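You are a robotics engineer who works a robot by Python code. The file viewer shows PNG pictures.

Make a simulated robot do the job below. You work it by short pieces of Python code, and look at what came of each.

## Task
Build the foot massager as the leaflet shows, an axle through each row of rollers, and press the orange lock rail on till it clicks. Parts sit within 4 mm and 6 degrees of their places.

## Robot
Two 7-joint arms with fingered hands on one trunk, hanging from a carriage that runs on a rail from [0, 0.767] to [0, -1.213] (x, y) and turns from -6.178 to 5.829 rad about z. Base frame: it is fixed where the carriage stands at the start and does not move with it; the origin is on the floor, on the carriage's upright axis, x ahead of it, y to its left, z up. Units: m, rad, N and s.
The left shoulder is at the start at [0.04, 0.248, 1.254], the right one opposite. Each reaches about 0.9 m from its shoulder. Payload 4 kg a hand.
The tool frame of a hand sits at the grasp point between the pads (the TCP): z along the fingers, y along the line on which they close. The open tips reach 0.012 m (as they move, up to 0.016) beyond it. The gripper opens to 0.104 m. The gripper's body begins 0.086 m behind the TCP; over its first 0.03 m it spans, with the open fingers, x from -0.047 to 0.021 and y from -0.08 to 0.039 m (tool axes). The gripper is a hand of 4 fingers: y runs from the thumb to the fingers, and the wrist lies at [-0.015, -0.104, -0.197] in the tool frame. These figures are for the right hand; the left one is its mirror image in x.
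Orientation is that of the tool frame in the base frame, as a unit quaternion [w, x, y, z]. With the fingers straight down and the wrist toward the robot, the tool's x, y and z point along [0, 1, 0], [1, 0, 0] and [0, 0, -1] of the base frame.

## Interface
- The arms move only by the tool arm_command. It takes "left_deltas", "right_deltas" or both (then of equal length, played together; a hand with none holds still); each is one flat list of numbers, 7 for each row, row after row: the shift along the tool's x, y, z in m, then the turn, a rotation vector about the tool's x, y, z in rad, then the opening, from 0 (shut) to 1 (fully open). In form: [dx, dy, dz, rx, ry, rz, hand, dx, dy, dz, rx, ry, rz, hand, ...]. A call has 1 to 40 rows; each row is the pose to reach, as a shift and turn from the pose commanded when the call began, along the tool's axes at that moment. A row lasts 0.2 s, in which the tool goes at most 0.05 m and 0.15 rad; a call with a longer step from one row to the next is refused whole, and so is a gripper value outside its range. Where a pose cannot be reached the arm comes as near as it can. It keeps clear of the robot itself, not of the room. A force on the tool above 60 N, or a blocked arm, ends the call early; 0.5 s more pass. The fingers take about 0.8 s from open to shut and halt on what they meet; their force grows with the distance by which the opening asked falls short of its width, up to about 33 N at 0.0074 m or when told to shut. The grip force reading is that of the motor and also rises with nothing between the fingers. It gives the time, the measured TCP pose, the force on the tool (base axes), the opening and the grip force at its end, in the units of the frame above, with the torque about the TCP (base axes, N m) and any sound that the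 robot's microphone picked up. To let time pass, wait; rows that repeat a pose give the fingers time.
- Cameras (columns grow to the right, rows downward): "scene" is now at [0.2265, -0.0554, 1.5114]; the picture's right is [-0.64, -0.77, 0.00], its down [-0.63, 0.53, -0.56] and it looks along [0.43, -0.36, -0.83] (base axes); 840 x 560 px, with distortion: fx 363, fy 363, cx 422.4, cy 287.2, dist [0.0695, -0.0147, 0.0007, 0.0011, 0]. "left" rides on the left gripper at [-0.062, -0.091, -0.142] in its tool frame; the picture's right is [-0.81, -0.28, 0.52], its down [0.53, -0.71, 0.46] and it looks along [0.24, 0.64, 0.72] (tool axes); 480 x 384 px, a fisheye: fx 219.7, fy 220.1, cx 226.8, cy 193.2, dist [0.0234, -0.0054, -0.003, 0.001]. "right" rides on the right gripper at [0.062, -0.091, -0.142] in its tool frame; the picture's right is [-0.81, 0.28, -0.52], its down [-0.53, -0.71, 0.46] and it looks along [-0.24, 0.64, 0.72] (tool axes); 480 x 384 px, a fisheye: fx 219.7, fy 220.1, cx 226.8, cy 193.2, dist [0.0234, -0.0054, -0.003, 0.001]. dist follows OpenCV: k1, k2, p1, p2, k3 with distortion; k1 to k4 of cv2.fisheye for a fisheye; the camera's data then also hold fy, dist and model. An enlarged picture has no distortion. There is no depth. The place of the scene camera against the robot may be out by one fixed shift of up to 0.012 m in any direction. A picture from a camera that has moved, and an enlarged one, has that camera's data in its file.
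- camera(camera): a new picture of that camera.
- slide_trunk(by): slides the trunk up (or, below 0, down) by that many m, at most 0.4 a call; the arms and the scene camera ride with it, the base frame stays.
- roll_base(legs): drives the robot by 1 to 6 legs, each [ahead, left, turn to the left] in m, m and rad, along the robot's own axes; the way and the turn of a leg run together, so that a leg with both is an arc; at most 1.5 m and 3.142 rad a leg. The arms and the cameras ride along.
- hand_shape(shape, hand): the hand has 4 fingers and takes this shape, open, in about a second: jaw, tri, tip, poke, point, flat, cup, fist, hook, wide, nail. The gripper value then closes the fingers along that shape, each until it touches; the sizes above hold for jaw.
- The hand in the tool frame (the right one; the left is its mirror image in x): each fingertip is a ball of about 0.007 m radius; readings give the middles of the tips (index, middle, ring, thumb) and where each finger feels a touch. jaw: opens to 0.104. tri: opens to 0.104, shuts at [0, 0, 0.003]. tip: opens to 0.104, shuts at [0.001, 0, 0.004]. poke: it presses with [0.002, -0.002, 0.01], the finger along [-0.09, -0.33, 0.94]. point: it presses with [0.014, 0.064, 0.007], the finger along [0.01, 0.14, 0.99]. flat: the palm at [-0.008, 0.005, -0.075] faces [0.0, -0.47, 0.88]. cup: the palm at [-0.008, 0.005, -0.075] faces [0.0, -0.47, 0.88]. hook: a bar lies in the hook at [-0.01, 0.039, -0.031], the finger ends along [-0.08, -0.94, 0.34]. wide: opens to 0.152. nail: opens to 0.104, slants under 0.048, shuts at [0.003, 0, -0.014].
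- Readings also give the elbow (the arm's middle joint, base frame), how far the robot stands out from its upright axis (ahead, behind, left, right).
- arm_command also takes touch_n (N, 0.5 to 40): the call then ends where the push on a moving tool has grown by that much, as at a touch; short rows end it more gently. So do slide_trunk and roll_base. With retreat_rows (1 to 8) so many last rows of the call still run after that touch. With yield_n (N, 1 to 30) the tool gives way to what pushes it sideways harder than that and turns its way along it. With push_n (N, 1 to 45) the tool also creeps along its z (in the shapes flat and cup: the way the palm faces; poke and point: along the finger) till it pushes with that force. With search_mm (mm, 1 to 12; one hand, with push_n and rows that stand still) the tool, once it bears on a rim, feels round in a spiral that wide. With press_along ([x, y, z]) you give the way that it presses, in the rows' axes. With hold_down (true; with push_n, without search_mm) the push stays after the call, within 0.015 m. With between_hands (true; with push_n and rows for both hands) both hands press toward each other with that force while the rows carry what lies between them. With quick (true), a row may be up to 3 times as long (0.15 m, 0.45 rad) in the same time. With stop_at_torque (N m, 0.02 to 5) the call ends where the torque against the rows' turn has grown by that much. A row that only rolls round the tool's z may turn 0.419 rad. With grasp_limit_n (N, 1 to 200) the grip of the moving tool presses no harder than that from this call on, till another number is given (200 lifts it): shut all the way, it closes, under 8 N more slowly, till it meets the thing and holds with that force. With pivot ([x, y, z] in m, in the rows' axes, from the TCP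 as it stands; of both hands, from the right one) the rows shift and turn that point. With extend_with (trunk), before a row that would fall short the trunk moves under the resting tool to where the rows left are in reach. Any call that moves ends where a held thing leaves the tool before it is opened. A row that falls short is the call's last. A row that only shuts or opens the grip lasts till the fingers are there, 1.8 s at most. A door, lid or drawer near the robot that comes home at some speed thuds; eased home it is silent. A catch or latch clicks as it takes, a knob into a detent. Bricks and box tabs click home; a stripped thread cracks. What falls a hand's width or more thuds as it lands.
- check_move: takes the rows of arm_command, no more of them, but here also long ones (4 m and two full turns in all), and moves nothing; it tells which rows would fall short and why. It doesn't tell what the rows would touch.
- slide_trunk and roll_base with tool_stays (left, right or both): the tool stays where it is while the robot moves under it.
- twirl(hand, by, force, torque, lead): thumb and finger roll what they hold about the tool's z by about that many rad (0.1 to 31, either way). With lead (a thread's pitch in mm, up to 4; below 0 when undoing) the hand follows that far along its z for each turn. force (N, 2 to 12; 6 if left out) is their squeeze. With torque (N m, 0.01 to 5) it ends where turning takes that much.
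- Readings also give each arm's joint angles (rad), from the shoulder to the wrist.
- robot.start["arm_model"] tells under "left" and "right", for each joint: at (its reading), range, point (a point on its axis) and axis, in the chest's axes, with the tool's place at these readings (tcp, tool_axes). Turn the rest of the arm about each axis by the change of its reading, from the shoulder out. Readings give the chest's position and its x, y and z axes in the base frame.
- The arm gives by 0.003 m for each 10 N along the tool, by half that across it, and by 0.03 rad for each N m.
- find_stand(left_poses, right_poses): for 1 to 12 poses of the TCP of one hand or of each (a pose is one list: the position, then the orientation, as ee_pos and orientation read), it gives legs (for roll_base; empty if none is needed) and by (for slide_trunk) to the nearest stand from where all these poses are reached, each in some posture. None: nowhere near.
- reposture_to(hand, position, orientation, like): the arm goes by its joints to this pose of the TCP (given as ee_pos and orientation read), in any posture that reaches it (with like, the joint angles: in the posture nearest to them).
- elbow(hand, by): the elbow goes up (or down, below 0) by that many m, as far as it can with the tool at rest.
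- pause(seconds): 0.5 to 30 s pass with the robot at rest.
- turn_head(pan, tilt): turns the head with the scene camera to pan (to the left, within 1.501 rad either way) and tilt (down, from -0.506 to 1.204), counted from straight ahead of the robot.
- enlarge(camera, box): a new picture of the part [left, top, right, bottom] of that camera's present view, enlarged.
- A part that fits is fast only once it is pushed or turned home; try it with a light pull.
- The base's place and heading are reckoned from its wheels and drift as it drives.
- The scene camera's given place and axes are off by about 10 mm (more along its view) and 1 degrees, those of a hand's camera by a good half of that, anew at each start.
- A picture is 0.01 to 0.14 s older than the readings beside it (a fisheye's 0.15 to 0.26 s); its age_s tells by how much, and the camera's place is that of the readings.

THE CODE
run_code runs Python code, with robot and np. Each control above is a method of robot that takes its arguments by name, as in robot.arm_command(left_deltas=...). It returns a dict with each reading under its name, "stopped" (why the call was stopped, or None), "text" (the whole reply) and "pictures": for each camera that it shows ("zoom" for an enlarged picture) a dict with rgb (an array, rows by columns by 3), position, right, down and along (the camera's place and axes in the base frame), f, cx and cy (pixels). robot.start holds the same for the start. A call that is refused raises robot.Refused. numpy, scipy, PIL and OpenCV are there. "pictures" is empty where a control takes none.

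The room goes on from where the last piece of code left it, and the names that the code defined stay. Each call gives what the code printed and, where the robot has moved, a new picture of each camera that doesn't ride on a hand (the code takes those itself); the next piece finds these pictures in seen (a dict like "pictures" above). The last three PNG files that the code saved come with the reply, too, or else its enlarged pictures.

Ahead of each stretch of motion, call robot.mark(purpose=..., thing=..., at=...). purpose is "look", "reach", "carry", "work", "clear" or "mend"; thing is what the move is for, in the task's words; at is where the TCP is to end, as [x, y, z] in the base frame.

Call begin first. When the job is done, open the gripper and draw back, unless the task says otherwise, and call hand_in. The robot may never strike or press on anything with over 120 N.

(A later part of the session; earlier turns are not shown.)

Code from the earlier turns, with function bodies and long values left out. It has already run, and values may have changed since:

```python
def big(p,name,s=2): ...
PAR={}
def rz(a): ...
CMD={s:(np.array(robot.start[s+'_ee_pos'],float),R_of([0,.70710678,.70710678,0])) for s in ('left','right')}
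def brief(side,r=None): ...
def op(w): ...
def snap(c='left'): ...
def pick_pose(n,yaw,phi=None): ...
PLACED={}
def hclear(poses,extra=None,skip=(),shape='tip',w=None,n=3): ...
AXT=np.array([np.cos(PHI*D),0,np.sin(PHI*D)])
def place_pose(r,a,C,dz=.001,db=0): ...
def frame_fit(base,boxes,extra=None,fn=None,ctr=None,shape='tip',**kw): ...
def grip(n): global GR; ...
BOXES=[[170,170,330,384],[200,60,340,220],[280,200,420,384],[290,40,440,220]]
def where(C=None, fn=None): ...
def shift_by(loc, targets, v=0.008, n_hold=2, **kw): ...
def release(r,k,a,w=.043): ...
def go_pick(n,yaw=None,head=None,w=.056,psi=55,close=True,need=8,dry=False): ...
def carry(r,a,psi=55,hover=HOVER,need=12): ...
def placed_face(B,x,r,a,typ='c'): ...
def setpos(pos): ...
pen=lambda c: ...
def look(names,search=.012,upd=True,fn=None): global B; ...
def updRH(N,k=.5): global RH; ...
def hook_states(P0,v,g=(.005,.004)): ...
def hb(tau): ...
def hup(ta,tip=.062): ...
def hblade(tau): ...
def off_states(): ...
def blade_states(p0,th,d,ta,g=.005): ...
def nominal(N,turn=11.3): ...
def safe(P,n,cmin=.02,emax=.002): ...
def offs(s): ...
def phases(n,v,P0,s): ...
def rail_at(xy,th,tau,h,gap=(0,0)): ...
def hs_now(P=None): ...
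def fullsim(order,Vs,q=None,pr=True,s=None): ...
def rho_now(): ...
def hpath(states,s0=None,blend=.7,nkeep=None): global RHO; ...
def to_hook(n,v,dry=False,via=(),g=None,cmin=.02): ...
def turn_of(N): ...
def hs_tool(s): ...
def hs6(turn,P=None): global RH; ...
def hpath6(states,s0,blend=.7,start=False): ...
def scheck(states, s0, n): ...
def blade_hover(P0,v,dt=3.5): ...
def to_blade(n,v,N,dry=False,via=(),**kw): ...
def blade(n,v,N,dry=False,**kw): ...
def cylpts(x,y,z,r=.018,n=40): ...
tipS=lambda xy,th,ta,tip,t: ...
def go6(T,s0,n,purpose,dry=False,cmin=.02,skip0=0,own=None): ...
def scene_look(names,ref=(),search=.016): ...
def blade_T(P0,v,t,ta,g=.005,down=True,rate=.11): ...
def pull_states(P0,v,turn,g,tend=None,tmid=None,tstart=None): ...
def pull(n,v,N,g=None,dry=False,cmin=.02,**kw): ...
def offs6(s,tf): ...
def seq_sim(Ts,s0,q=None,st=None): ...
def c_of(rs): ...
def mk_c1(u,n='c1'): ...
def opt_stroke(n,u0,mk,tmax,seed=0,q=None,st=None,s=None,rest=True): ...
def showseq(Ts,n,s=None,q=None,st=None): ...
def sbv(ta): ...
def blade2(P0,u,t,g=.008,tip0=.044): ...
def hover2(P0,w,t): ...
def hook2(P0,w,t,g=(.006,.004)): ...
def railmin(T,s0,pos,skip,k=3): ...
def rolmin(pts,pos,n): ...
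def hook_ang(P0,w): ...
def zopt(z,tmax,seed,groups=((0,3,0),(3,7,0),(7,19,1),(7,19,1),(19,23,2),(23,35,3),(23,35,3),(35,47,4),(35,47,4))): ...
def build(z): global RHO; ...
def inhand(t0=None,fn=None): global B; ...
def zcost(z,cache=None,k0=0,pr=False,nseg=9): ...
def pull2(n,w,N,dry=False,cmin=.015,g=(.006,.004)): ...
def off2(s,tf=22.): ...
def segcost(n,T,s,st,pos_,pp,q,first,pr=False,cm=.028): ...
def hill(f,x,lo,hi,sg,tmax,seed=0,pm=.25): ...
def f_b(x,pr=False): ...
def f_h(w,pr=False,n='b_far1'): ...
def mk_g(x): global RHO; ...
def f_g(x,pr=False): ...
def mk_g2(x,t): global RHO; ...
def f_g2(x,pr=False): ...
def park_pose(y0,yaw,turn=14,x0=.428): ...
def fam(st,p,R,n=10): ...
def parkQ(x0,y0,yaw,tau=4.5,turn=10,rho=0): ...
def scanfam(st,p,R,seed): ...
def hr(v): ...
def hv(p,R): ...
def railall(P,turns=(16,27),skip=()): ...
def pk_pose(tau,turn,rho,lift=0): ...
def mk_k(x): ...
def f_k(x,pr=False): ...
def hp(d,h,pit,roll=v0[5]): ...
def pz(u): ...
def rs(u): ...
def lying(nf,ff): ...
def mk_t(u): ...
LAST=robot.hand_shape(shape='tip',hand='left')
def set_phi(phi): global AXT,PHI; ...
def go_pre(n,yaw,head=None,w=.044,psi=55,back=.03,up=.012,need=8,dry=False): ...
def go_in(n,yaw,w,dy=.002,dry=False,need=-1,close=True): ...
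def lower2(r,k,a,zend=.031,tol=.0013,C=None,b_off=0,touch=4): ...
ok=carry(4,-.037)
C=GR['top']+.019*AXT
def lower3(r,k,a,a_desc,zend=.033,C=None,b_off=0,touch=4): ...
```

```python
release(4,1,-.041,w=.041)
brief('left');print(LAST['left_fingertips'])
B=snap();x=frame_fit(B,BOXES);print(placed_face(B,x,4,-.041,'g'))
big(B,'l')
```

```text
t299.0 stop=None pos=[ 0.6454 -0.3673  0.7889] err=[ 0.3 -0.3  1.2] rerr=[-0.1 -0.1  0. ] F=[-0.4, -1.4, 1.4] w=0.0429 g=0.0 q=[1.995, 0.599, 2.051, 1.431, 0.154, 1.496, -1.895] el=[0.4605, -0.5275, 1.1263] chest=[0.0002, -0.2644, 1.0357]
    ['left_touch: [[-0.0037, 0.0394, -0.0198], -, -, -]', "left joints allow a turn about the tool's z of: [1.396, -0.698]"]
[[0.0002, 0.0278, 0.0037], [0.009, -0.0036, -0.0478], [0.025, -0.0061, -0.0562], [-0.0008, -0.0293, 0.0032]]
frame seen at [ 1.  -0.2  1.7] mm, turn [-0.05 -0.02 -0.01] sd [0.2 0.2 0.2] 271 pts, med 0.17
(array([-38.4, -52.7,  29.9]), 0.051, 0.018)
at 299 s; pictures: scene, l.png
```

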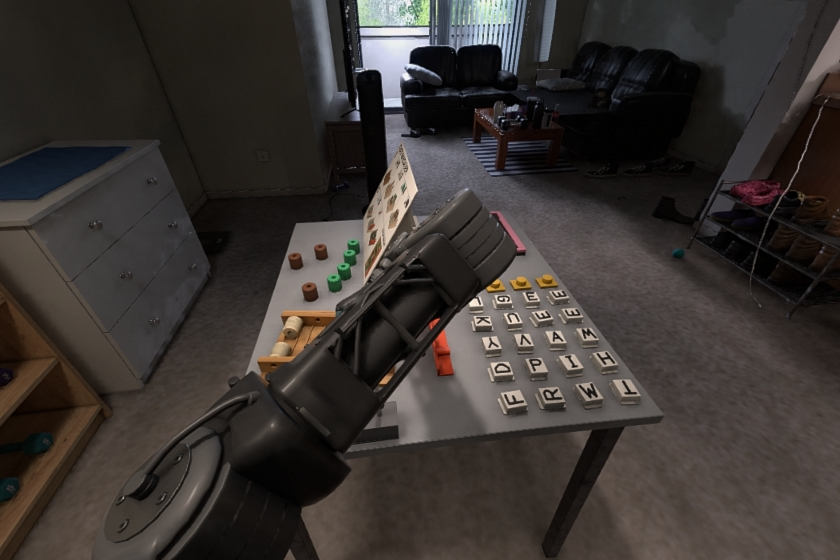

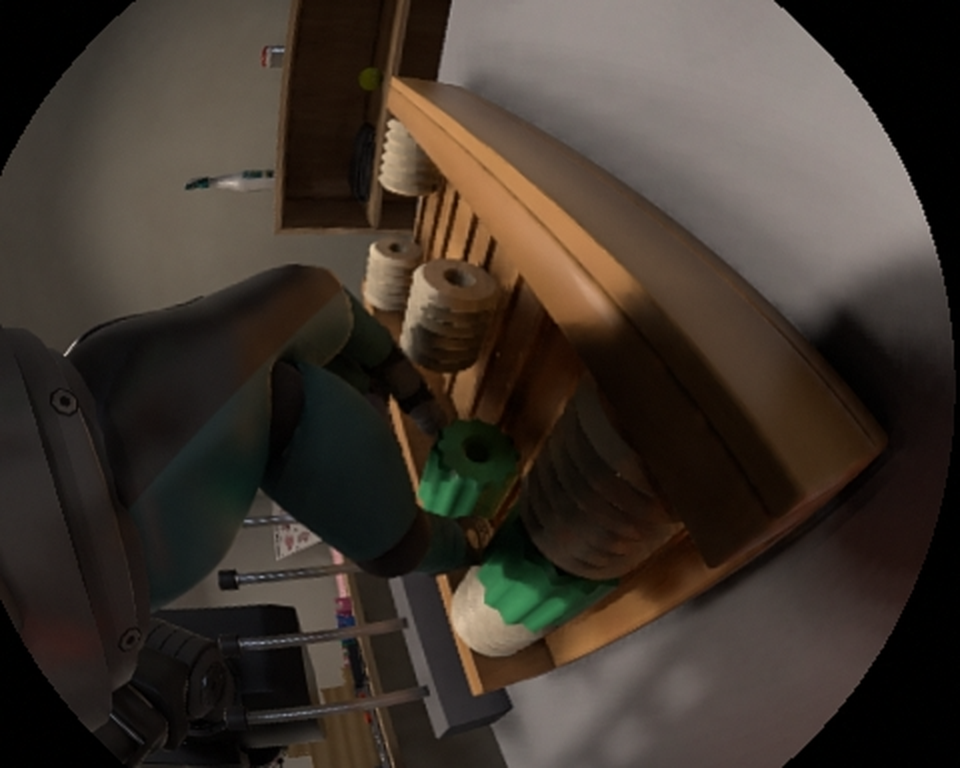

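```python
for y in (-100,-95,-90,-85,-80,-75):
    pk,R=pick_pose('g5',y);pk=pk+.002*R[:,1]
    ps=[(pk-d*R[:,2]+[0,0,d*.25],R,op(.05)) for d in (0,.015,.03,.05)]
    print(y,hclear(ps,skip=('g5','table'),w=.05,n=3))
pc,Rc=CMD['left'];ea=rz(PAR['fyaw'])[:,0]
head=[(pc+[0,0,.012],Rc,None,.3),(pc+[0,0,.03],Rc,None,.6),(pc+[0,0,.05],Rc)]
ok=go_pre('g5',-85,head=head,w=.05,back=.022,up=.012,dry=True)
```

```text
-100 [(3, 'g4', 0, 1), (5, 'b3', 1, 5), (65, 'b_far2', 1, 22)]
-95 [(5, 'g4', 0, 0), (6, 'b3', 0, 6), (59, 'farwall', 0, 11)]
-90 [(7, 'g4', 0, 0), (8, 'b3', 0, 6), (51, 'farwall', 0, 11)]
-85 [(7, 'b3', 1, 8), (9, 'g4', 0, 0), (44, 'farwall', 0, 11)]
-80 [(3, 'b3', 1, 8), (11, 'g4', 0, 0), (39, 'farwall', 0, 11)]
-75 [(0, 'b3', 1, 8), (13, 'g4', 0, 0), (35, 'farwall', 0, 11)]
plan 2.08 [ 0.72  0.62 -0.89 -0.26 -0.14  0.5  -0.21] 28 rows psi 45 {'e': np.float64(0.0001), 'm': 0.48, 'c': 0.089, 'q': array([ 2.48,  1.2 ,  1.45,  1.28, -1.05, -1.17, -0.98]), 'el': array([ 0.56, -0.34,  1.11]), 'dq': 0.18}
[(9, 'g5', 25, 4), (17, 'b3', 25, 8), (19, 'r41', 0, 4)] [(20, 'farwall', 3, 4)] every row is in reach 28
at 299 s; pictures: scene
```

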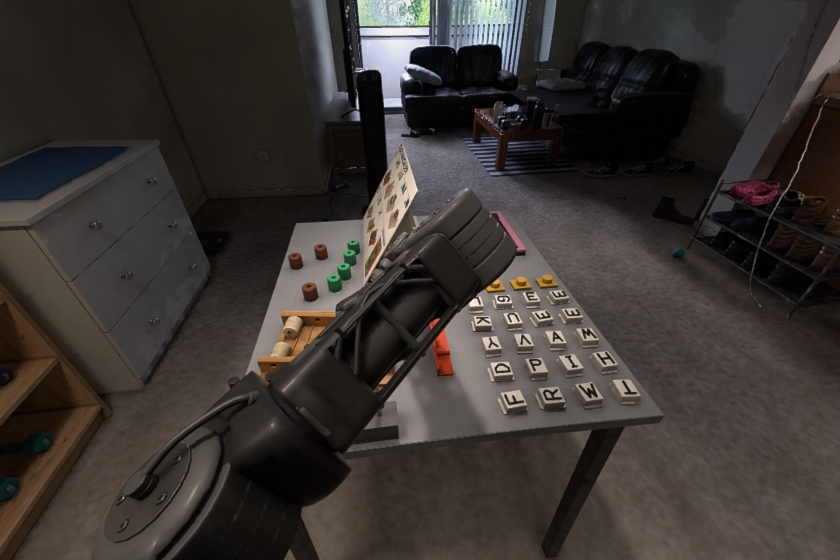

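```python
ok=go_pick('g5',yaw=-87,head=head,w=.051)
B=snap();big(B,'l')
if ok: look(['g4','g2','b3','b4'])
```

```text
plan 2.24 [ 0.31  0.44 -1.   -1.   -0.56  0.91 -0.12] 30 rows psi 46 {'e': np.float64(0.0001), 'm': 0.48, 'c': 0.089, 'q': array([ 2.36,  1.25,  1.58,  1.23, -1.03, -1.16, -1.01]), 'el': array([ 0.57, -0.34,  1.09]), 'dq': 0.17}
[(8, 'g4', 27, 0), (9, 'b3', 26, 8), (11, 'table', 27, 4)] [(20, 'farwall', 4, 4)] every row is in reach
t307.2 stop=None pos=[ 0.9167 -0.3025  0.7735] err=[ 0.7 -0.3 -0.4] rerr=[ 0.3 -0.  -0.1] F=[0.9, 0.7, 0.4] w=0.03 g=15.1 q=[2.292, 1.248, 1.621, 1.229, -1.004, -1.173, -0.998] el=[0.5672, -0.3452, 1.0856] chest=[0.0001, -0.2642, 1.0361]
    ['left_touch: [[-0.0023, 0.0186, 0.005], -, -, [-0.0005, -0.0173, 0.0043]]', "left joints allow a turn about the tool's z of: [1.047, -1.745]"]
centre in tool [-1.5  3.2  5.3] bore r 6.7 0.057
g4 [ 2.8 -1. ] 0.058 6.8 ok | g2 [ 3.5 -1. ] 0.056 6.8 ok | b3 [ 1.9 -2.2] 0.028 6.2 ok | b4 [ 1.7 -2. ] 0.058 6.5 ok |
at 307 s; pictures: scene, l.png
```

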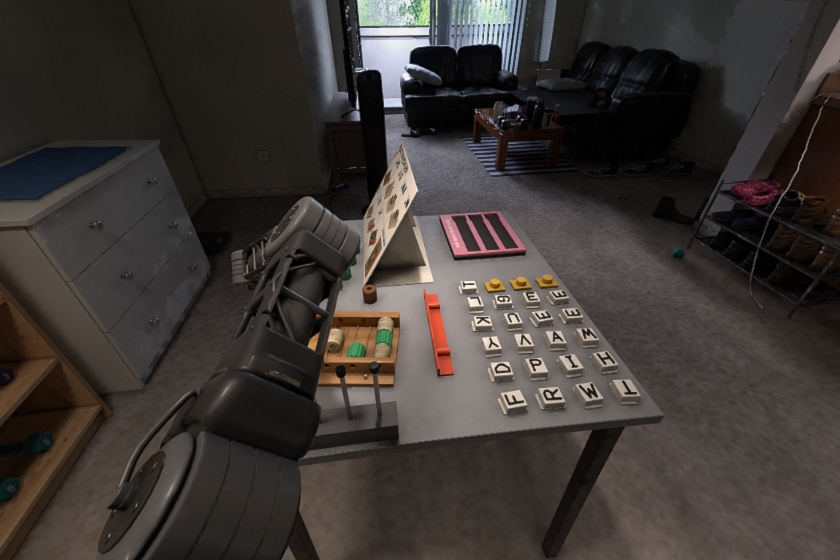

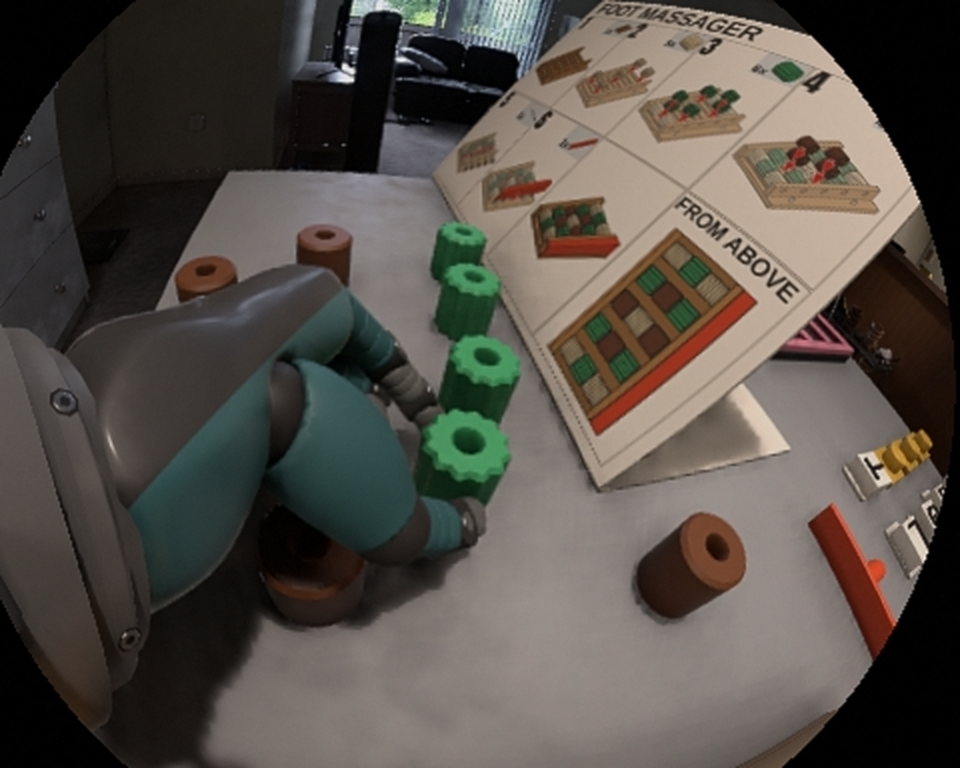

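```python
ok=carry(2,-.037)
if ok:
    loc,C,x=where();B=snap();big(B,'l')
    for rk,t in (((3,2),'c'),((4,1),'g'),((1,1),'c')):
        try: print(rk,placed_face(B,x,rk[0],PLACED[rk],t))
        except Exception as e: print(rk,e)
    for dz in (.001,.004,.007):
        print(dz,hclear([(place_pose(2,-.0405,C,dz)[0],place_pose(2,-.0405,C)[1],0)],w=.042,n=3))
```

```text
plan 1.63 [-0.01  0.87 -0.87 -0.43  0.46  0.23  0.01] 27 rows psi 51 {'e': np.float64(0.0001), 'm': 0.61, 'c': 0.066, 'q': array([ 2.07,  0.68,  1.83,  1.51,  0.11,  1.39, -2.1 ]), 'el': array([ 0.48, -0.5 ,  1.14]), 'dq': 0.16}
[(16, 'nearwall', 24, 27), (27, 'g4', 1, 27), (29, 'r13', 19, 27)] [(29, 'r13', 17, 27)] every row is in reach at seat [(-4, 'r11', 0, 1), (-2, 'r32', 0, 5), (12, 'base', 0, 4)]
t313.2 stop=None pos=[ 0.6605 -0.264   0.8284] err=[-1.1  0.1 -1. ] rerr=[-0.2 -0.2 -0.2] F=[0.3, 0.1, -0.5] w=0.0291 g=15.2 q=[2.096, 0.682, 1.834, 1.517, 0.087, 1.382, -2.079] el=[0.4804, -0.5004, 1.1483] chest=[0.0003, -0.2633, 1.0358]
    ['left_touch: [[-0.0006, 0.0184, 0.0042], -, -, [-0.0006, -0.0163, 0.004]]', "left joints allow a turn about the tool's z of: [1.222, -0.873]"]
held: shift [-0.3 -1.   1.8] bore r 6.55 fits differ 2.4 tilt 1.0 score 0.052
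frame seen at [ 0.5 -0.8  0.5] mm, turn [ 0.05 -0.1  -0.  ] sd [0.1 0.2 0.2] 328 pts, med 0.11
roller at a,b,z [-39.8  56.3  70.8]
(3, 2) (array([ 1.3, -0. , 29. ]), 0.037, 0.038)
(4, 1) (array([-38.5, -52.5,  29.5]), 0.031, 0.029)
(1, 1) (array([-40.9, 103.7,  29. ]), 0.056, 0.025)
0.001 [(-2, 'r32', 0, 5), (1, 'r11', 0, 1), (12, 'nearwall', 0, 4)]
0.004 [(0, 'r32', 0, 5), (3, 'r11', 0, 1), (12, 'nearwall', 0, 4)]
0.007 [(2, 'r32', 0, 5), (4, 'r11', 0, 1), (12, 'nearwall', 0, 4)]
at 313 s; pictures: scene, l.png
```

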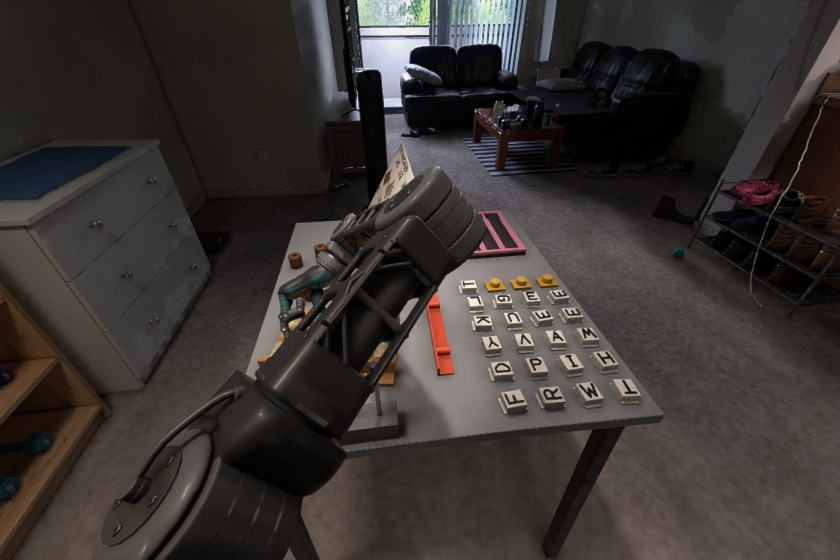

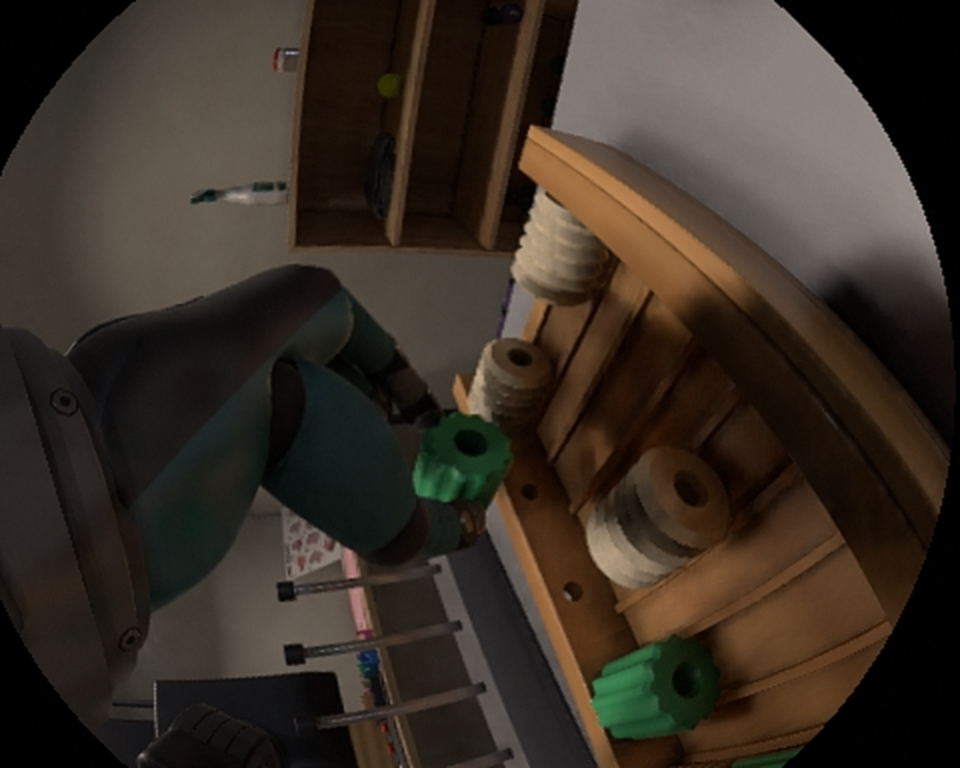

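```python
PLACED[(3,2)]=.0013;PLACED[(4,1)]=-.0385
loc=lower3(2,1,a=-.0415,a_desc=-.039,zend=.0325,b_off=0)
big(snap(),'l')
```

```text
held: shift [0.1 0.1 0.1] bore r 6.59 fits differ 2.4 tilt 0.9 score 0.052
frame seen at [ 0.5 -0.8  0.5] mm, turn [ 0.05 -0.1  -0.  ] sd [0.2 0.2 0.2] 327 pts, med 0.11
roller at a,b,z [-39.9  56.4  70.8]
t315.4 stop=None pos=[ 0.6591 -0.266   0.7902] err=[-0.4  2.2 -1. ] rerr=[-0.3 -0.2 -0.1] F=[-0.6, -0.6, -0.4] w=0.0291 g=15.0 q=[2.042, 0.724, 1.923, 1.497, 0.099, 1.346, -2.026] el=[0.489, -0.4966, 1.1249] chest=[0.0003, -0.2633, 1.0358]
    ['left_touch: [[-0.0008, 0.018, 0.0035], -, -, [-0.001, -0.0168, 0.0037]]', "left joints allow a turn about the tool's z of: [1.222, -0.873]"]
frame seen at [ 2.6 -1.   1.4] mm, turn [ 0.02 -0.06 -0.02] sd [0.2 0.2 0.2] 241 pts, med 0.12
roller at a,b,z [-43.2  54.1  31.7]
at 315 s; pictures: scene, l.png
```

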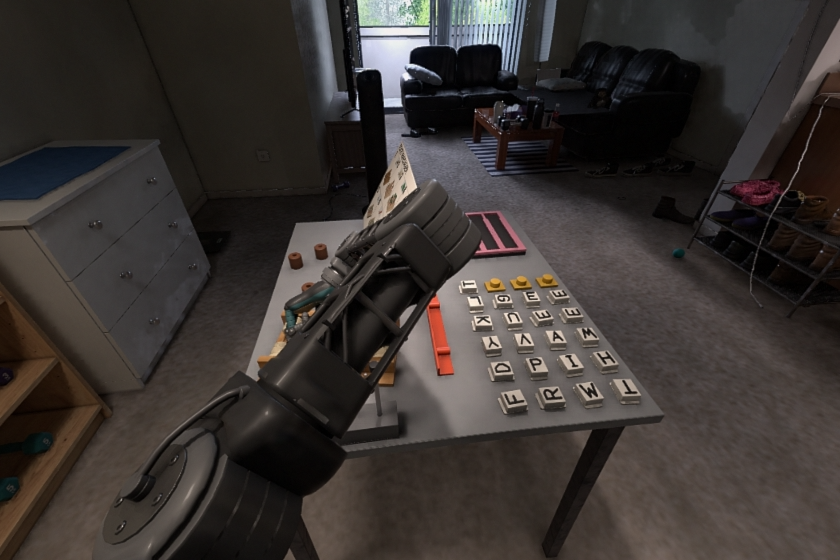

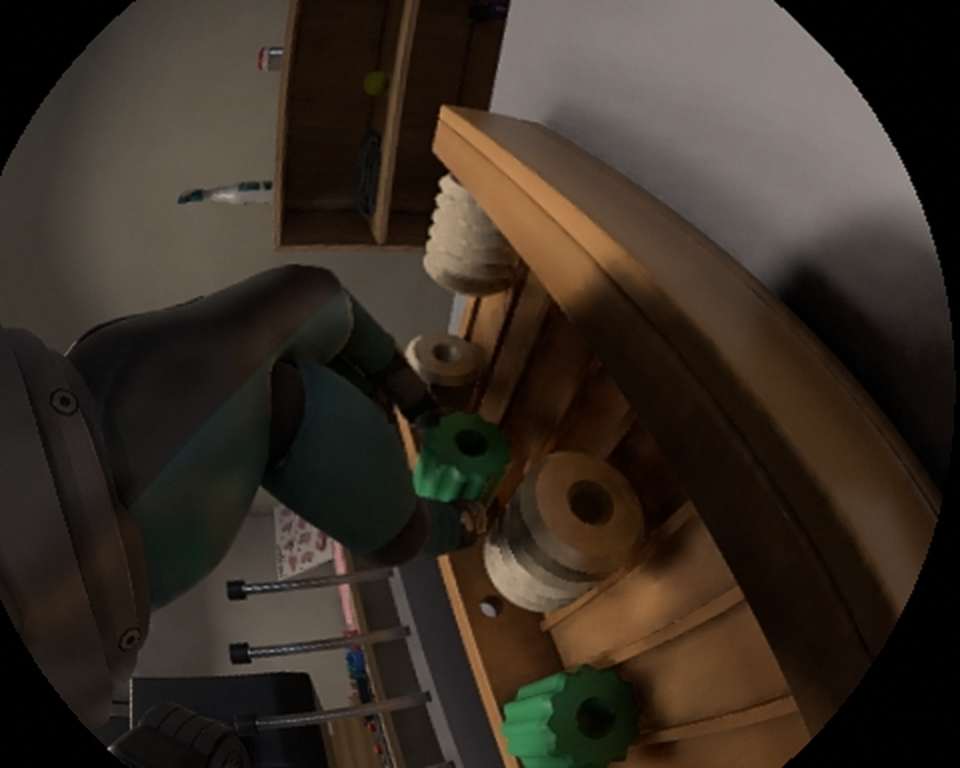

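```python
release(2,1,-.041,w=.040)
brief('left');print(LAST['left_fingertips'])
B=snap();x=frame_fit(B,BOXES)
for rk,t in (((2,1),'g'),((3,2),'c'),((4,1),'g'),((1,1),'c')):
    try: print(rk,placed_face(B,x,rk[0],PLACED[rk],t))
    except Exception as e: print(rk,e)
big(B,'l')
set_phi(33)
for y in (-100,-95,-90,-85,-80,-75,-70,-60,-50):
    pk,R=pick_pose('g4',y);pk=pk+.002*R[:,1]
    ps=[(pk-d*R[:,2]+[0,0,d*.25],R,op(.052)) for d in (0,.015,.03,.05)]
    print(y,hclear(ps,skip=('g4','table'),w=.052,n=3))
```

```text
t316.5 stop=None pos=[ 0.659  -0.2661  0.7903] err=[-0.3  1.3 -0.5] rerr=[-0.1 -0.1 -0.1] F=[0.7, 0.3, 0.4] w=0.0389 g=0.0 q=[2.042, 0.723, 1.923, 1.497, 0.099, 1.346, -2.026] el=[0.4901, -0.493, 1.1285] chest=[0.0003, -0.2633, 1.0358]
    ["left joints allow a turn about the tool's z of: [1.222, -0.873]"]
[[0.0001, 0.0262, 0.0042], [0.0089, -0.0025, -0.0554], [0.0255, -0.0053, -0.0631], [0.0009, -0.0274, 0.0028]]
frame seen at [ 2.7 -1.   1.5] mm, turn [ 0.02 -0.05 -0.02] sd [0.2 0.2 0.2] 238 pts, med 0.11
(2, 1) (array([-39.5,  53.6,  29.8]), 0.055, 0.013)
(3, 2) (array([ 1.3, -0.1, 29.2]), 0.046, 0.035)
(4, 1) (array([-38.9, -52.4,  29.4]), 0.035, 0.013)
(1, 1) (array([-40.9, 105. ,  29. ]), 0.033, 0.023)
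-100 [(11, 'g2', 0, 1), (23, 'b_far2', 2, 22), (27, 'b3', 0, 10)]
-95 [(13, 'g2', 0, 1), (19, 'b3', 0, 10), (26, 'b_far2', 2, 22)]
-90 [(12, 'b3', 0, 10), (16, 'g2', 0, 1), (30, 'b_far2', 2, 22)]
-85 [(6, 'b3', 0, 10), (18, 'g2', 0, 1), (37, 'b_far2', 2, 22)]
-80 [(1, 'b3', 0, 10), (21, 'g2', 0, 0), (38, 'farwall', 0, 12)]
-75 [(0, 'b3', 0, 10), (22, 'g2', 0, 0), (28, 'farwall', 0, 12)]
-70 [(0, 'b3', 0, 10), (22, 'farwall', 0, 12), (24, 'g2', 0, 0)]
-60 [(0, 'b3', 0, 10), (18, 'farwall', 0, 12), (19, 'r13', 0, 12)]
-50 [(-6, 'b3', 0, 23), (18, 'farwall', 0, 12), (21, 'r13', 0, 12)]
at 317 s; pictures: scene, l.png
```

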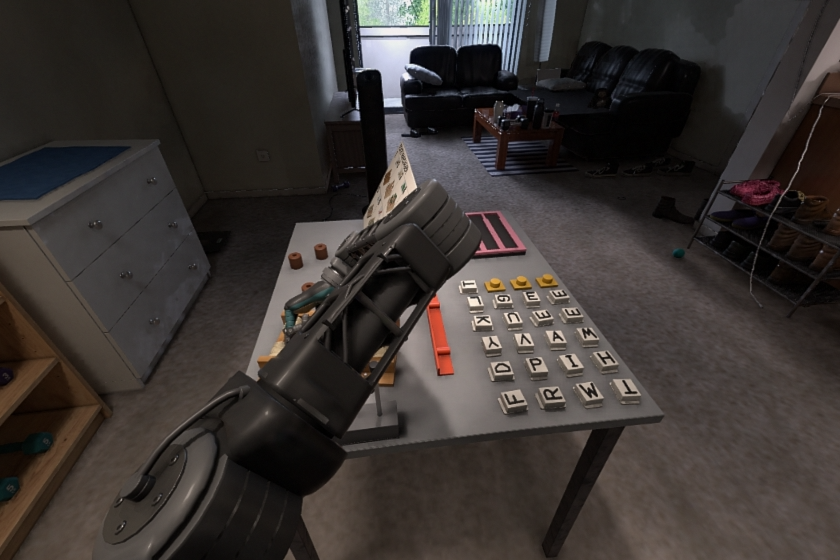

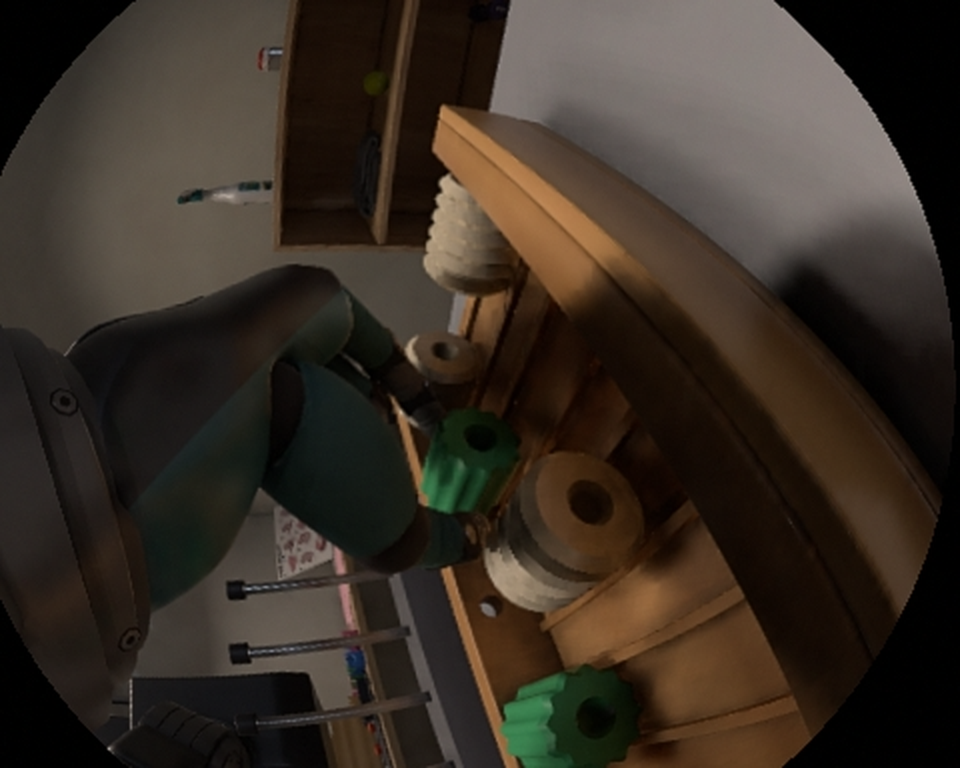

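```python
PLACED[(2,1)]=-.0395
pc,Rc=CMD['left']
head=[(pc+[0,0,.012],Rc,None,.3),(pc+[0,0,.03],Rc,None,.6),(pc+[0,0,.05],Rc)]
ok=go_pick('g4',yaw=-92,head=head,w=.054)
B=snap();big(B,'l')
if ok: look(['g2','g1','b4'],upd=False)
```

```text
plan 2.92 [-0.21  0.65 -1.    0.84 -0.48  0.03  0.52] 31 rows psi 40 {'e': np.float64(0.0001), 'm': 0.24, 'c': 0.043, 'q': array([ 2.73,  1.57,  1.32,  0.63, -1.11, -1.16, -0.73]), 'el': array([ 0.57, -0.27,  1.01]), 'dq': 0.21}
[(11, 'table', 28, 4), (14, 'g2', 28, 1), (15, 'b3', 28, 10)] [(30, 'r13', 2, 4)] every row is in reach
t324.8 stop=None pos=[ 0.9702 -0.3244  0.7715] err=[ 0.   2.3 -1.9] rerr=[-0.   0.   0.1] F=[0.4, 0.3, 0.1] w=0.0315 g=14.4 q=[2.628, 1.581, 1.412, 0.621, -1.107, -1.162, -0.728] el=[0.5741, -0.271, 1.0074] chest=[-0.0002, -0.2647, 1.037]
    ['left_touch: [[-0.0018, 0.0174, 0.0044], -, -, [-0.0011, -0.0193, 0.0036]]', "left joints allow a turn about the tool's z of: [0.175, -1.047]"]
centre in tool [-2.1  0.2  4.5] bore r 6.71 0.058
g2 [-1.7  1.4] 0.057 6.5 ok | g1 [1.7 0.4] 0.056 6.5 ok | b4 [-0.5  1.7] 0.058 6.5 ok |
at 325 s; pictures: scene, l.png
```

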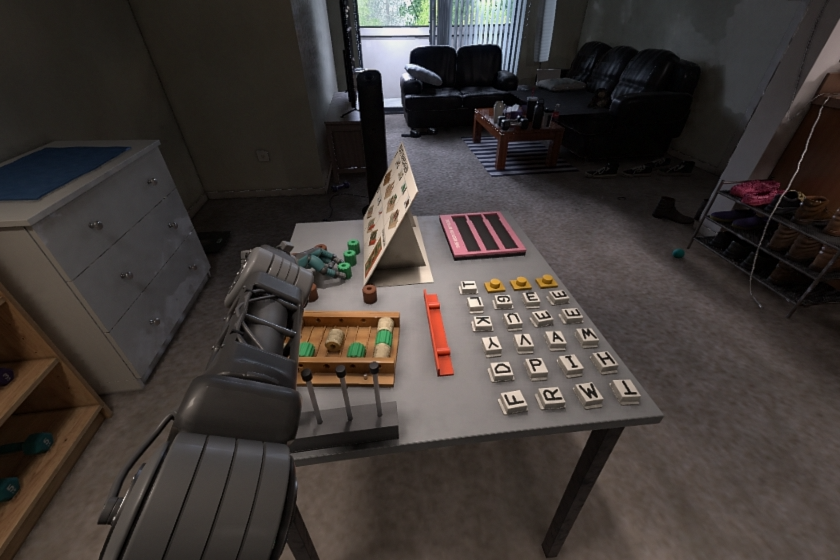

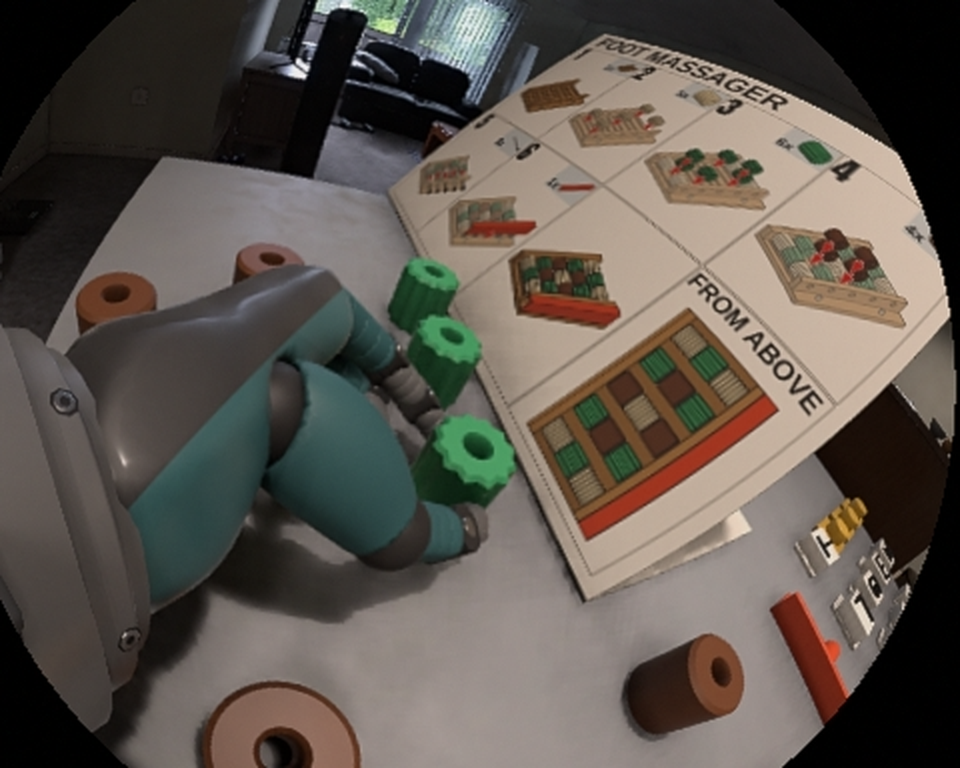

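```python
T0=GR['top'].copy()
ok=carry(1,.0)
if ok:
    loc,C,x=where();B=snap();big(B,'l')
    print('grip-time est diff along axis',((GR['top']-T0)@AXT*1000).round(1))
    for rk,t in (((1,1),'c'),((2,1),'g'),((3,2),'c')):
        try: print(rk,placed_face(B,x,rk[0],PLACED[rk],t))
        except Exception as e: print(rk,e)
```

```text
plan 1.77 [ 0.52  0.27 -0.63 -0.11  0.53 -0.23 -0.47] 28 rows psi 52 {'e': np.float64(0.0001), 'm': 0.35, 'c': 0.047, 'q': array([ 2.14,  0.74,  1.72,  1.51,  0.16,  1.21, -2.07]), 'el': array([ 0.5 , -0.48,  1.15]), 'dq': 0.18}
[(12, 'r11', 25, 27), (12, 'r13', 25, 25), (32, 'r21', 25, 4)] [(37, 'r13', 20, 27)] every row is in reach at seat [(12, 'base', 0, 4), (12, 'r21', 0, 4), (13, 'r11', 0, 4)]
t331.0 stop=None pos=[ 0.7051 -0.218   0.8295] err=[ 1.  -0.1 -0.1] rerr=[ 0.1  0.2 -0.1] F=[-0.5, -0.5, 0.2] w=0.03 g=14.8 q=[2.173, 0.75, 1.723, 1.503, 0.117, 1.208, -2.047] el=[0.4984, -0.4713, 1.1552] chest=[-0.0002, -0.2647, 1.0374]
    ['left_touch: [[-0.0015, 0.0172, 0.0041], -, -, [-0.0019, -0.0178, 0.0039]]', "left joints allow a turn about the tool's z of: [1.047, -1.047]"]
held: shift [ 0.4  0.4 -0.1] bore r 6.62 fits differ 0.6 tilt 0.8 score 0.053
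frame seen at [ 1.7 -0.1  1.4] mm, turn [-0.01  0.01 -0.02] sd [0.2 0.2 0.3] 240 pts, med 0.08
roller at a,b,z [ -1.  106.2  72.6]
grip-time est diff along axis 0.3
(1, 1) (array([-40.7, 104.6,  29.1]), 0.053, 0.022)
(2, 1) (array([-32. ,  51.4,  39.6]), 0.028, 0.053)
(3, 2) (array([ 1.3, -0.1, 29.1]), 0.041, 0.032)
at 331 s; pictures: scene, l.png
```

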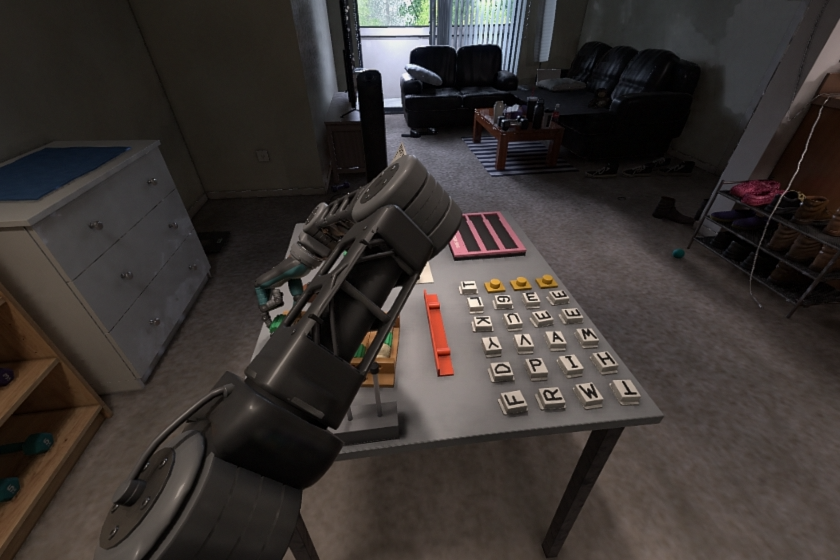

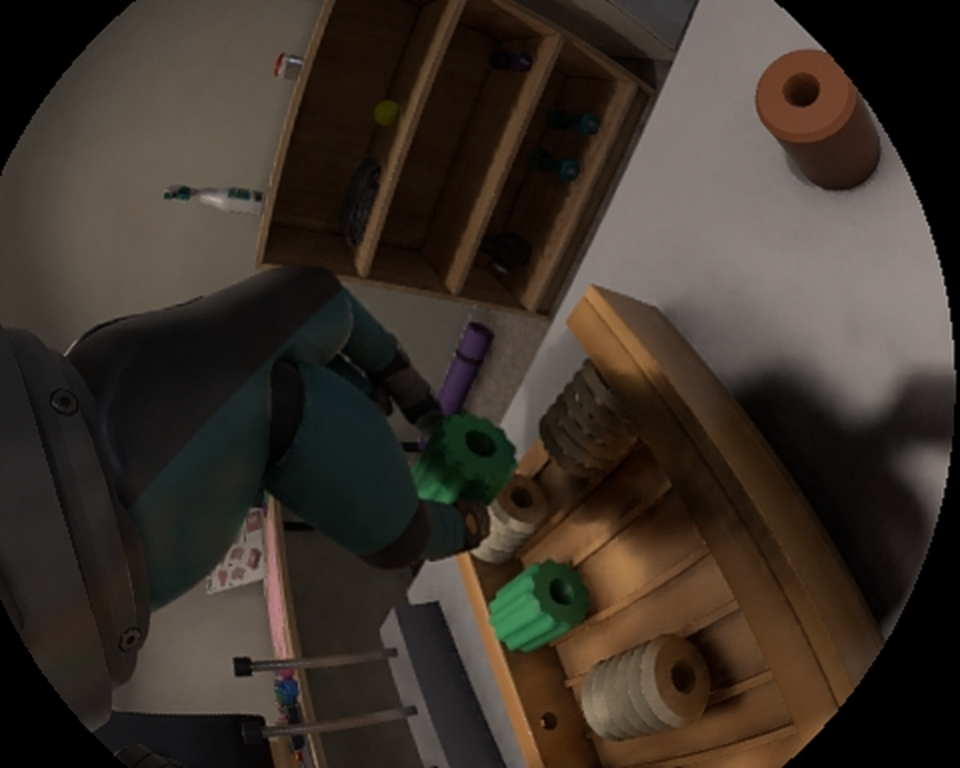

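```python
loc=lower2(1,2,a=.0004,zend=.031)
big(snap(),'l')
```

```text
held: shift [0.  0.1 0.1] bore r 6.63 fits differ 0.7 tilt 0.8 score 0.054
frame seen at [ 1.6 -0.1  1.4] mm, turn [-0.    0.01 -0.02] sd [0.2 0.2 0.3] 239 pts, med 0.08
roller at a,b,z [ -1.  106.3  72.6]
t333.4 stop=None pos=[ 0.7062 -0.2203  0.7888] err=[ 1.  -0.   0.8] rerr=[ 0.   0.2 -0.2] F=[0.4, 1.0, -1.0] w=0.0294 g=15.1 q=[2.119, 0.799, 1.819, 1.478, 0.119, 1.168, -1.988] el=[0.5073, -0.4719, 1.137] chest=[-0.0001, -0.2647, 1.0374]
    ['left_touch: [[-0.0015, 0.0169, 0.0041], -, -, [-0.0016, -0.018, 0.0033]]', "left joints allow a turn about the tool's z of: [1.047, -1.047]"]
frame seen at [1.4 0.4 0.8] mm, turn [-0.02 -0.01 -0.06] sd [0.3 0.2 0.3] 167 pts, med 0.13
roller at a,b,z [  0.7 103.7  32.5]
at 333 s; pictures: scene, l.png
```

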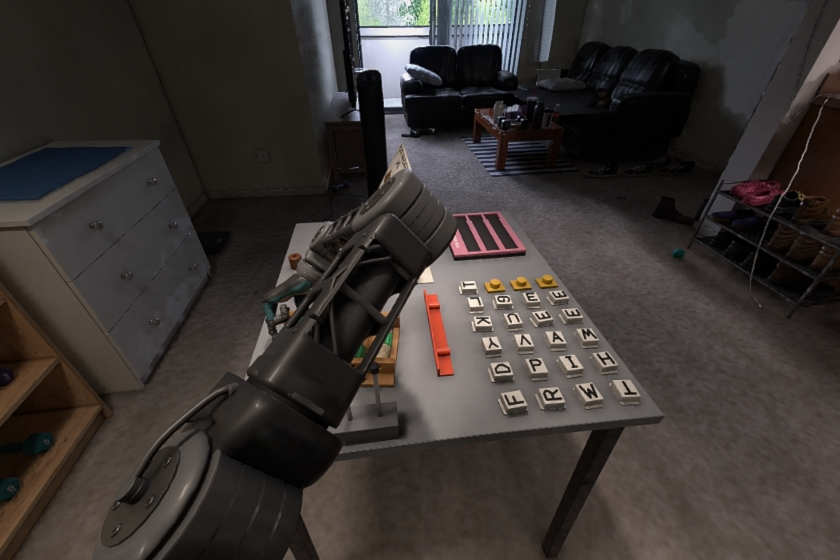

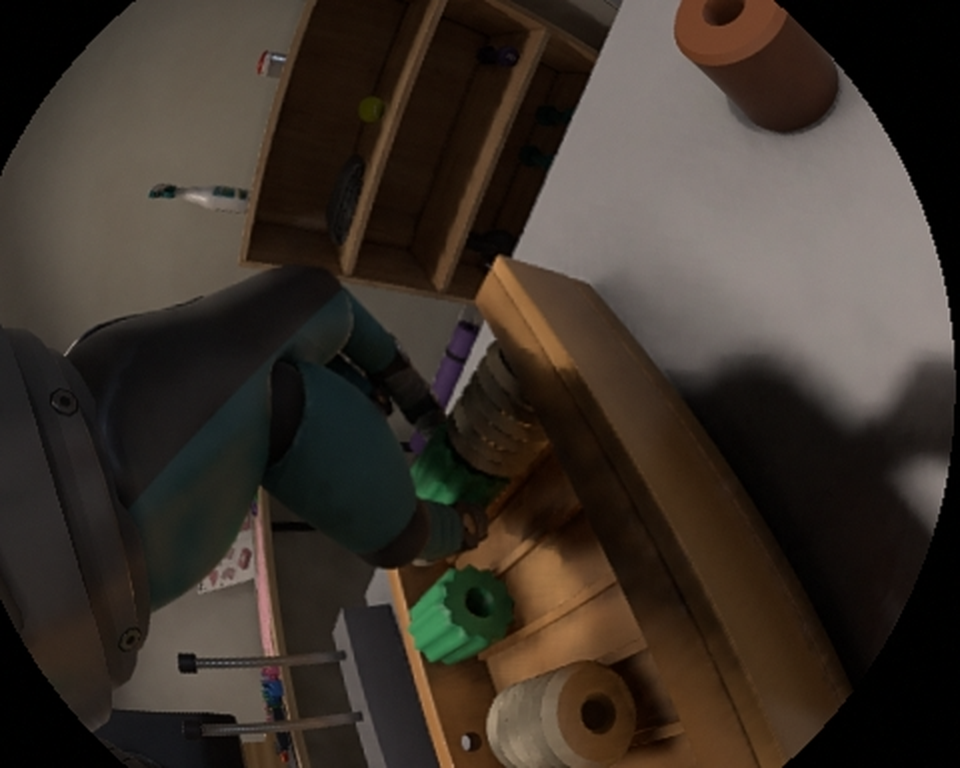

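```python
release(1,2,.0005,w=.042)
brief('left')
B=snap();x=frame_fit(B,BOXES)
for rk,t in (((2,1),'g'),((3,2),'c')):
    try: print(rk,placed_face(B,x,rk[0],PLACED[rk],t))
    except Exception as e: print(rk,e)
setpos({'g2':np.array([1.0368,-.3418]),'g1':np.array([1.0992,-.3512]),'b3':np.array([.8828,-.2445]),'b4':np.array([.8535,-.3975])})
ok=go_pick('g2',w=.052)
B=snap();big(B,'l')
if ok: look(['g1','b_far1'],upd=False)
```

```text
t334.6 stop=None pos=[ 0.7062 -0.2203  0.789 ] err=[ 0.6 -0.   0.6] rerr=[ 0.   0.1 -0.1] F=[0.1, 0.8, -0.1] w=0.0429 g=0.0 q=[2.119, 0.799, 1.819, 1.478, 0.119, 1.168, -1.988] el=[0.5056, -0.4699, 1.1399] chest=[-0.0002, -0.2647, 1.0374]
    ["left joints allow a turn about the tool's z of: [1.047, -1.047]"]
frame seen at [1.3 0.1 0.9] mm, turn [-0.02  0.01 -0.07] sd [0.3 0.2 0.3] 165 pts, med 0.14
(2, 1) (array([-38.8,  53.2,  32.4]), 0.029, 0.03)
(3, 2) (array([ 1.2, -0.1, 29.1]), 0.047, 0.03)
yaw (-45, (16, 'leaflet', 0, 4), 0.615)
plan 3.37 [ 0.76  0.34 -1.    1.   -0.71 -0.53  0.34] 27 rows psi 30 {'e': np.float64(0.0001), 'm': 0.55, 'c': 0.057, 'q': array([ 2.21,  1.22,  2.02,  1.06, -0.35, -0.41, -1.12]), 'el': array([ 0.57, -0.37,  1.08]), 'dq': 0.2}
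[(11, 'table', 24, 4), (17, 'b3', 24, 11), (18, 'leaflet', 24, 4)] [(20, 'r13', 1, 4)] every row is in reach
t342.0 stop=None pos=[ 1.0362 -0.3375  0.7727] err=[-0.2  1.1 -0.7] rerr=[-0.3 -0.2  0.1] F=[0.5, 0.5, -0.1] w=0.0329 g=14.3 q=[2.187, 1.216, 2.018, 1.066, -0.358, -0.422, -1.093] el=[0.5664, -0.3695, 1.0754] chest=[-0.0005, -0.2644, 1.036]
    ['left_touch: [[0.0004, 0.018, 0.0036], -, -, [-0.0015, -0.0169, 0.0036]]', "left joints allow a turn about the tool's z of: [1.222, -0.349]"]
centre in tool [-0.5  0.8  4.2] bore r 6.69 0.057
g1 [ 0.1 -0.2] 0.058 6.5 ok | b_far1 [0.5 0.2] 0.05 6.5 ok |
at 342 s; pictures: scene, l.png
```

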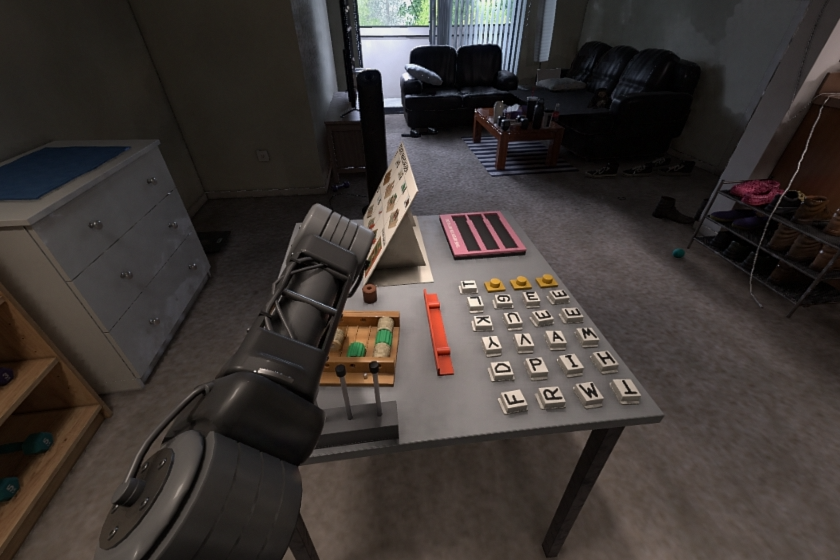

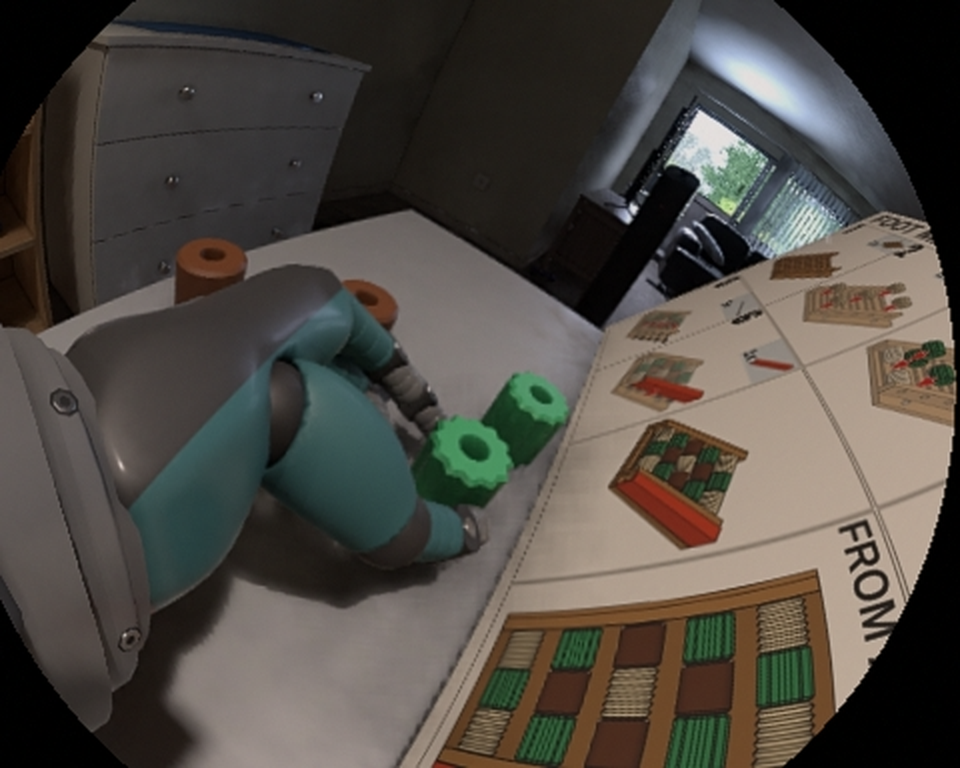

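```python
T0=GR['top'].copy()
ok=carry(4,.037)
if ok:
    loc,C,x=where();B=snap();big(B,'l')
    print('grip-time est diff along axis',((GR['top']-T0)@AXT*1000).round(1))
    for rk,t in (((4,1),'g'),((2,1),'g'),((3,2),'c')):
        try: print(rk,placed_face(B,x,rk[0],PLACED[rk],t))
        except Exception as e: print(rk,e)
    for dz in (.001,.004,.007):
        print(dz,hclear([(place_pose(4,.041,C,dz)[0],place_pose(4,.041,C)[1],0)],w=.041,n=3))
```

```text
plan 2.9 [ 0.34  0.24 -1.    0.84  0.71  0.23 -1.  ] 21 rows psi 28 {'e': np.float64(0.0001), 'm': 0.5, 'c': 0.052, 'q': array([ 2.29,  0.73,  2.05,  1.26, -0.13,  1.5 , -1.65]), 'el': array([ 0.49, -0.47,  1.17]), 'dq': 0.16}
[(16, 'farwall', 18, 25), (23, 'leaflet', 14, 13), (26, 'r53', 18, 4)] [(23, 'leaflet', 12, 13)] every row is in reach at seat [(-3, 'r53', 0, 5), (3, 'farwall', 0, 5), (9, 'r52', 0, 4)]
t346.7 stop=None pos=[ 0.7186 -0.378   0.831 ] err=[0.2 0.1 2.6] rerr=[-0.1  0.1  0.3] F=[0.5, -0.1, 0.2] w=0.0316 g=14.7 q=[2.286, 0.726, 2.047, 1.257, -0.113, 1.504, -1.653] el=[0.4887, -0.4708, 1.1751] chest=[0.0003, -0.2648, 1.0381]
    ['left_touch: [[0.0011, 0.0178, 0.0037], -, -, [0.001, -0.0175, 0.0034]]', "left joints allow a turn about the tool's z of: [1.396, -0.524]"]
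held: shift [2.5 0.6 0.5] bore r 6.44 fits differ 1.2 tilt 1.4 score 0.058
frame seen at [0.4 0.  1. ] mm, turn [-0.   -0.05 -0.04] sd [0.2 0.2 0.3] 321 pts, med 0.11
roller at a,b,z [ 34.5 -49.2  76.4]
grip-time est diff along axis 2.4
(4, 1) (array([-32.1, -55.7,  36.8]), 0.022, 0.035)
(2, 1) (array([-32.3,  46.9,  35.5]), 0.024, 0.066)
(3, 2) (array([ 1.5,  0.5, 29.1]), 0.029, 0.032)
0.001 [(-5, 'r53', 0, 5), (-3, 'farwall', 0, 5), (9, 'base', 0, 4)]
0.004 [(-3, 'r53', 0, 4), (-2, 'farwall', 0, 5), (12, 'base', 0, 4)]
0.007 [(-2, 'r53', 0, 4), (0, 'farwall', 0, 1), (15, 'base', 0, 4)]
at 347 s; pictures: scene, l.png
```

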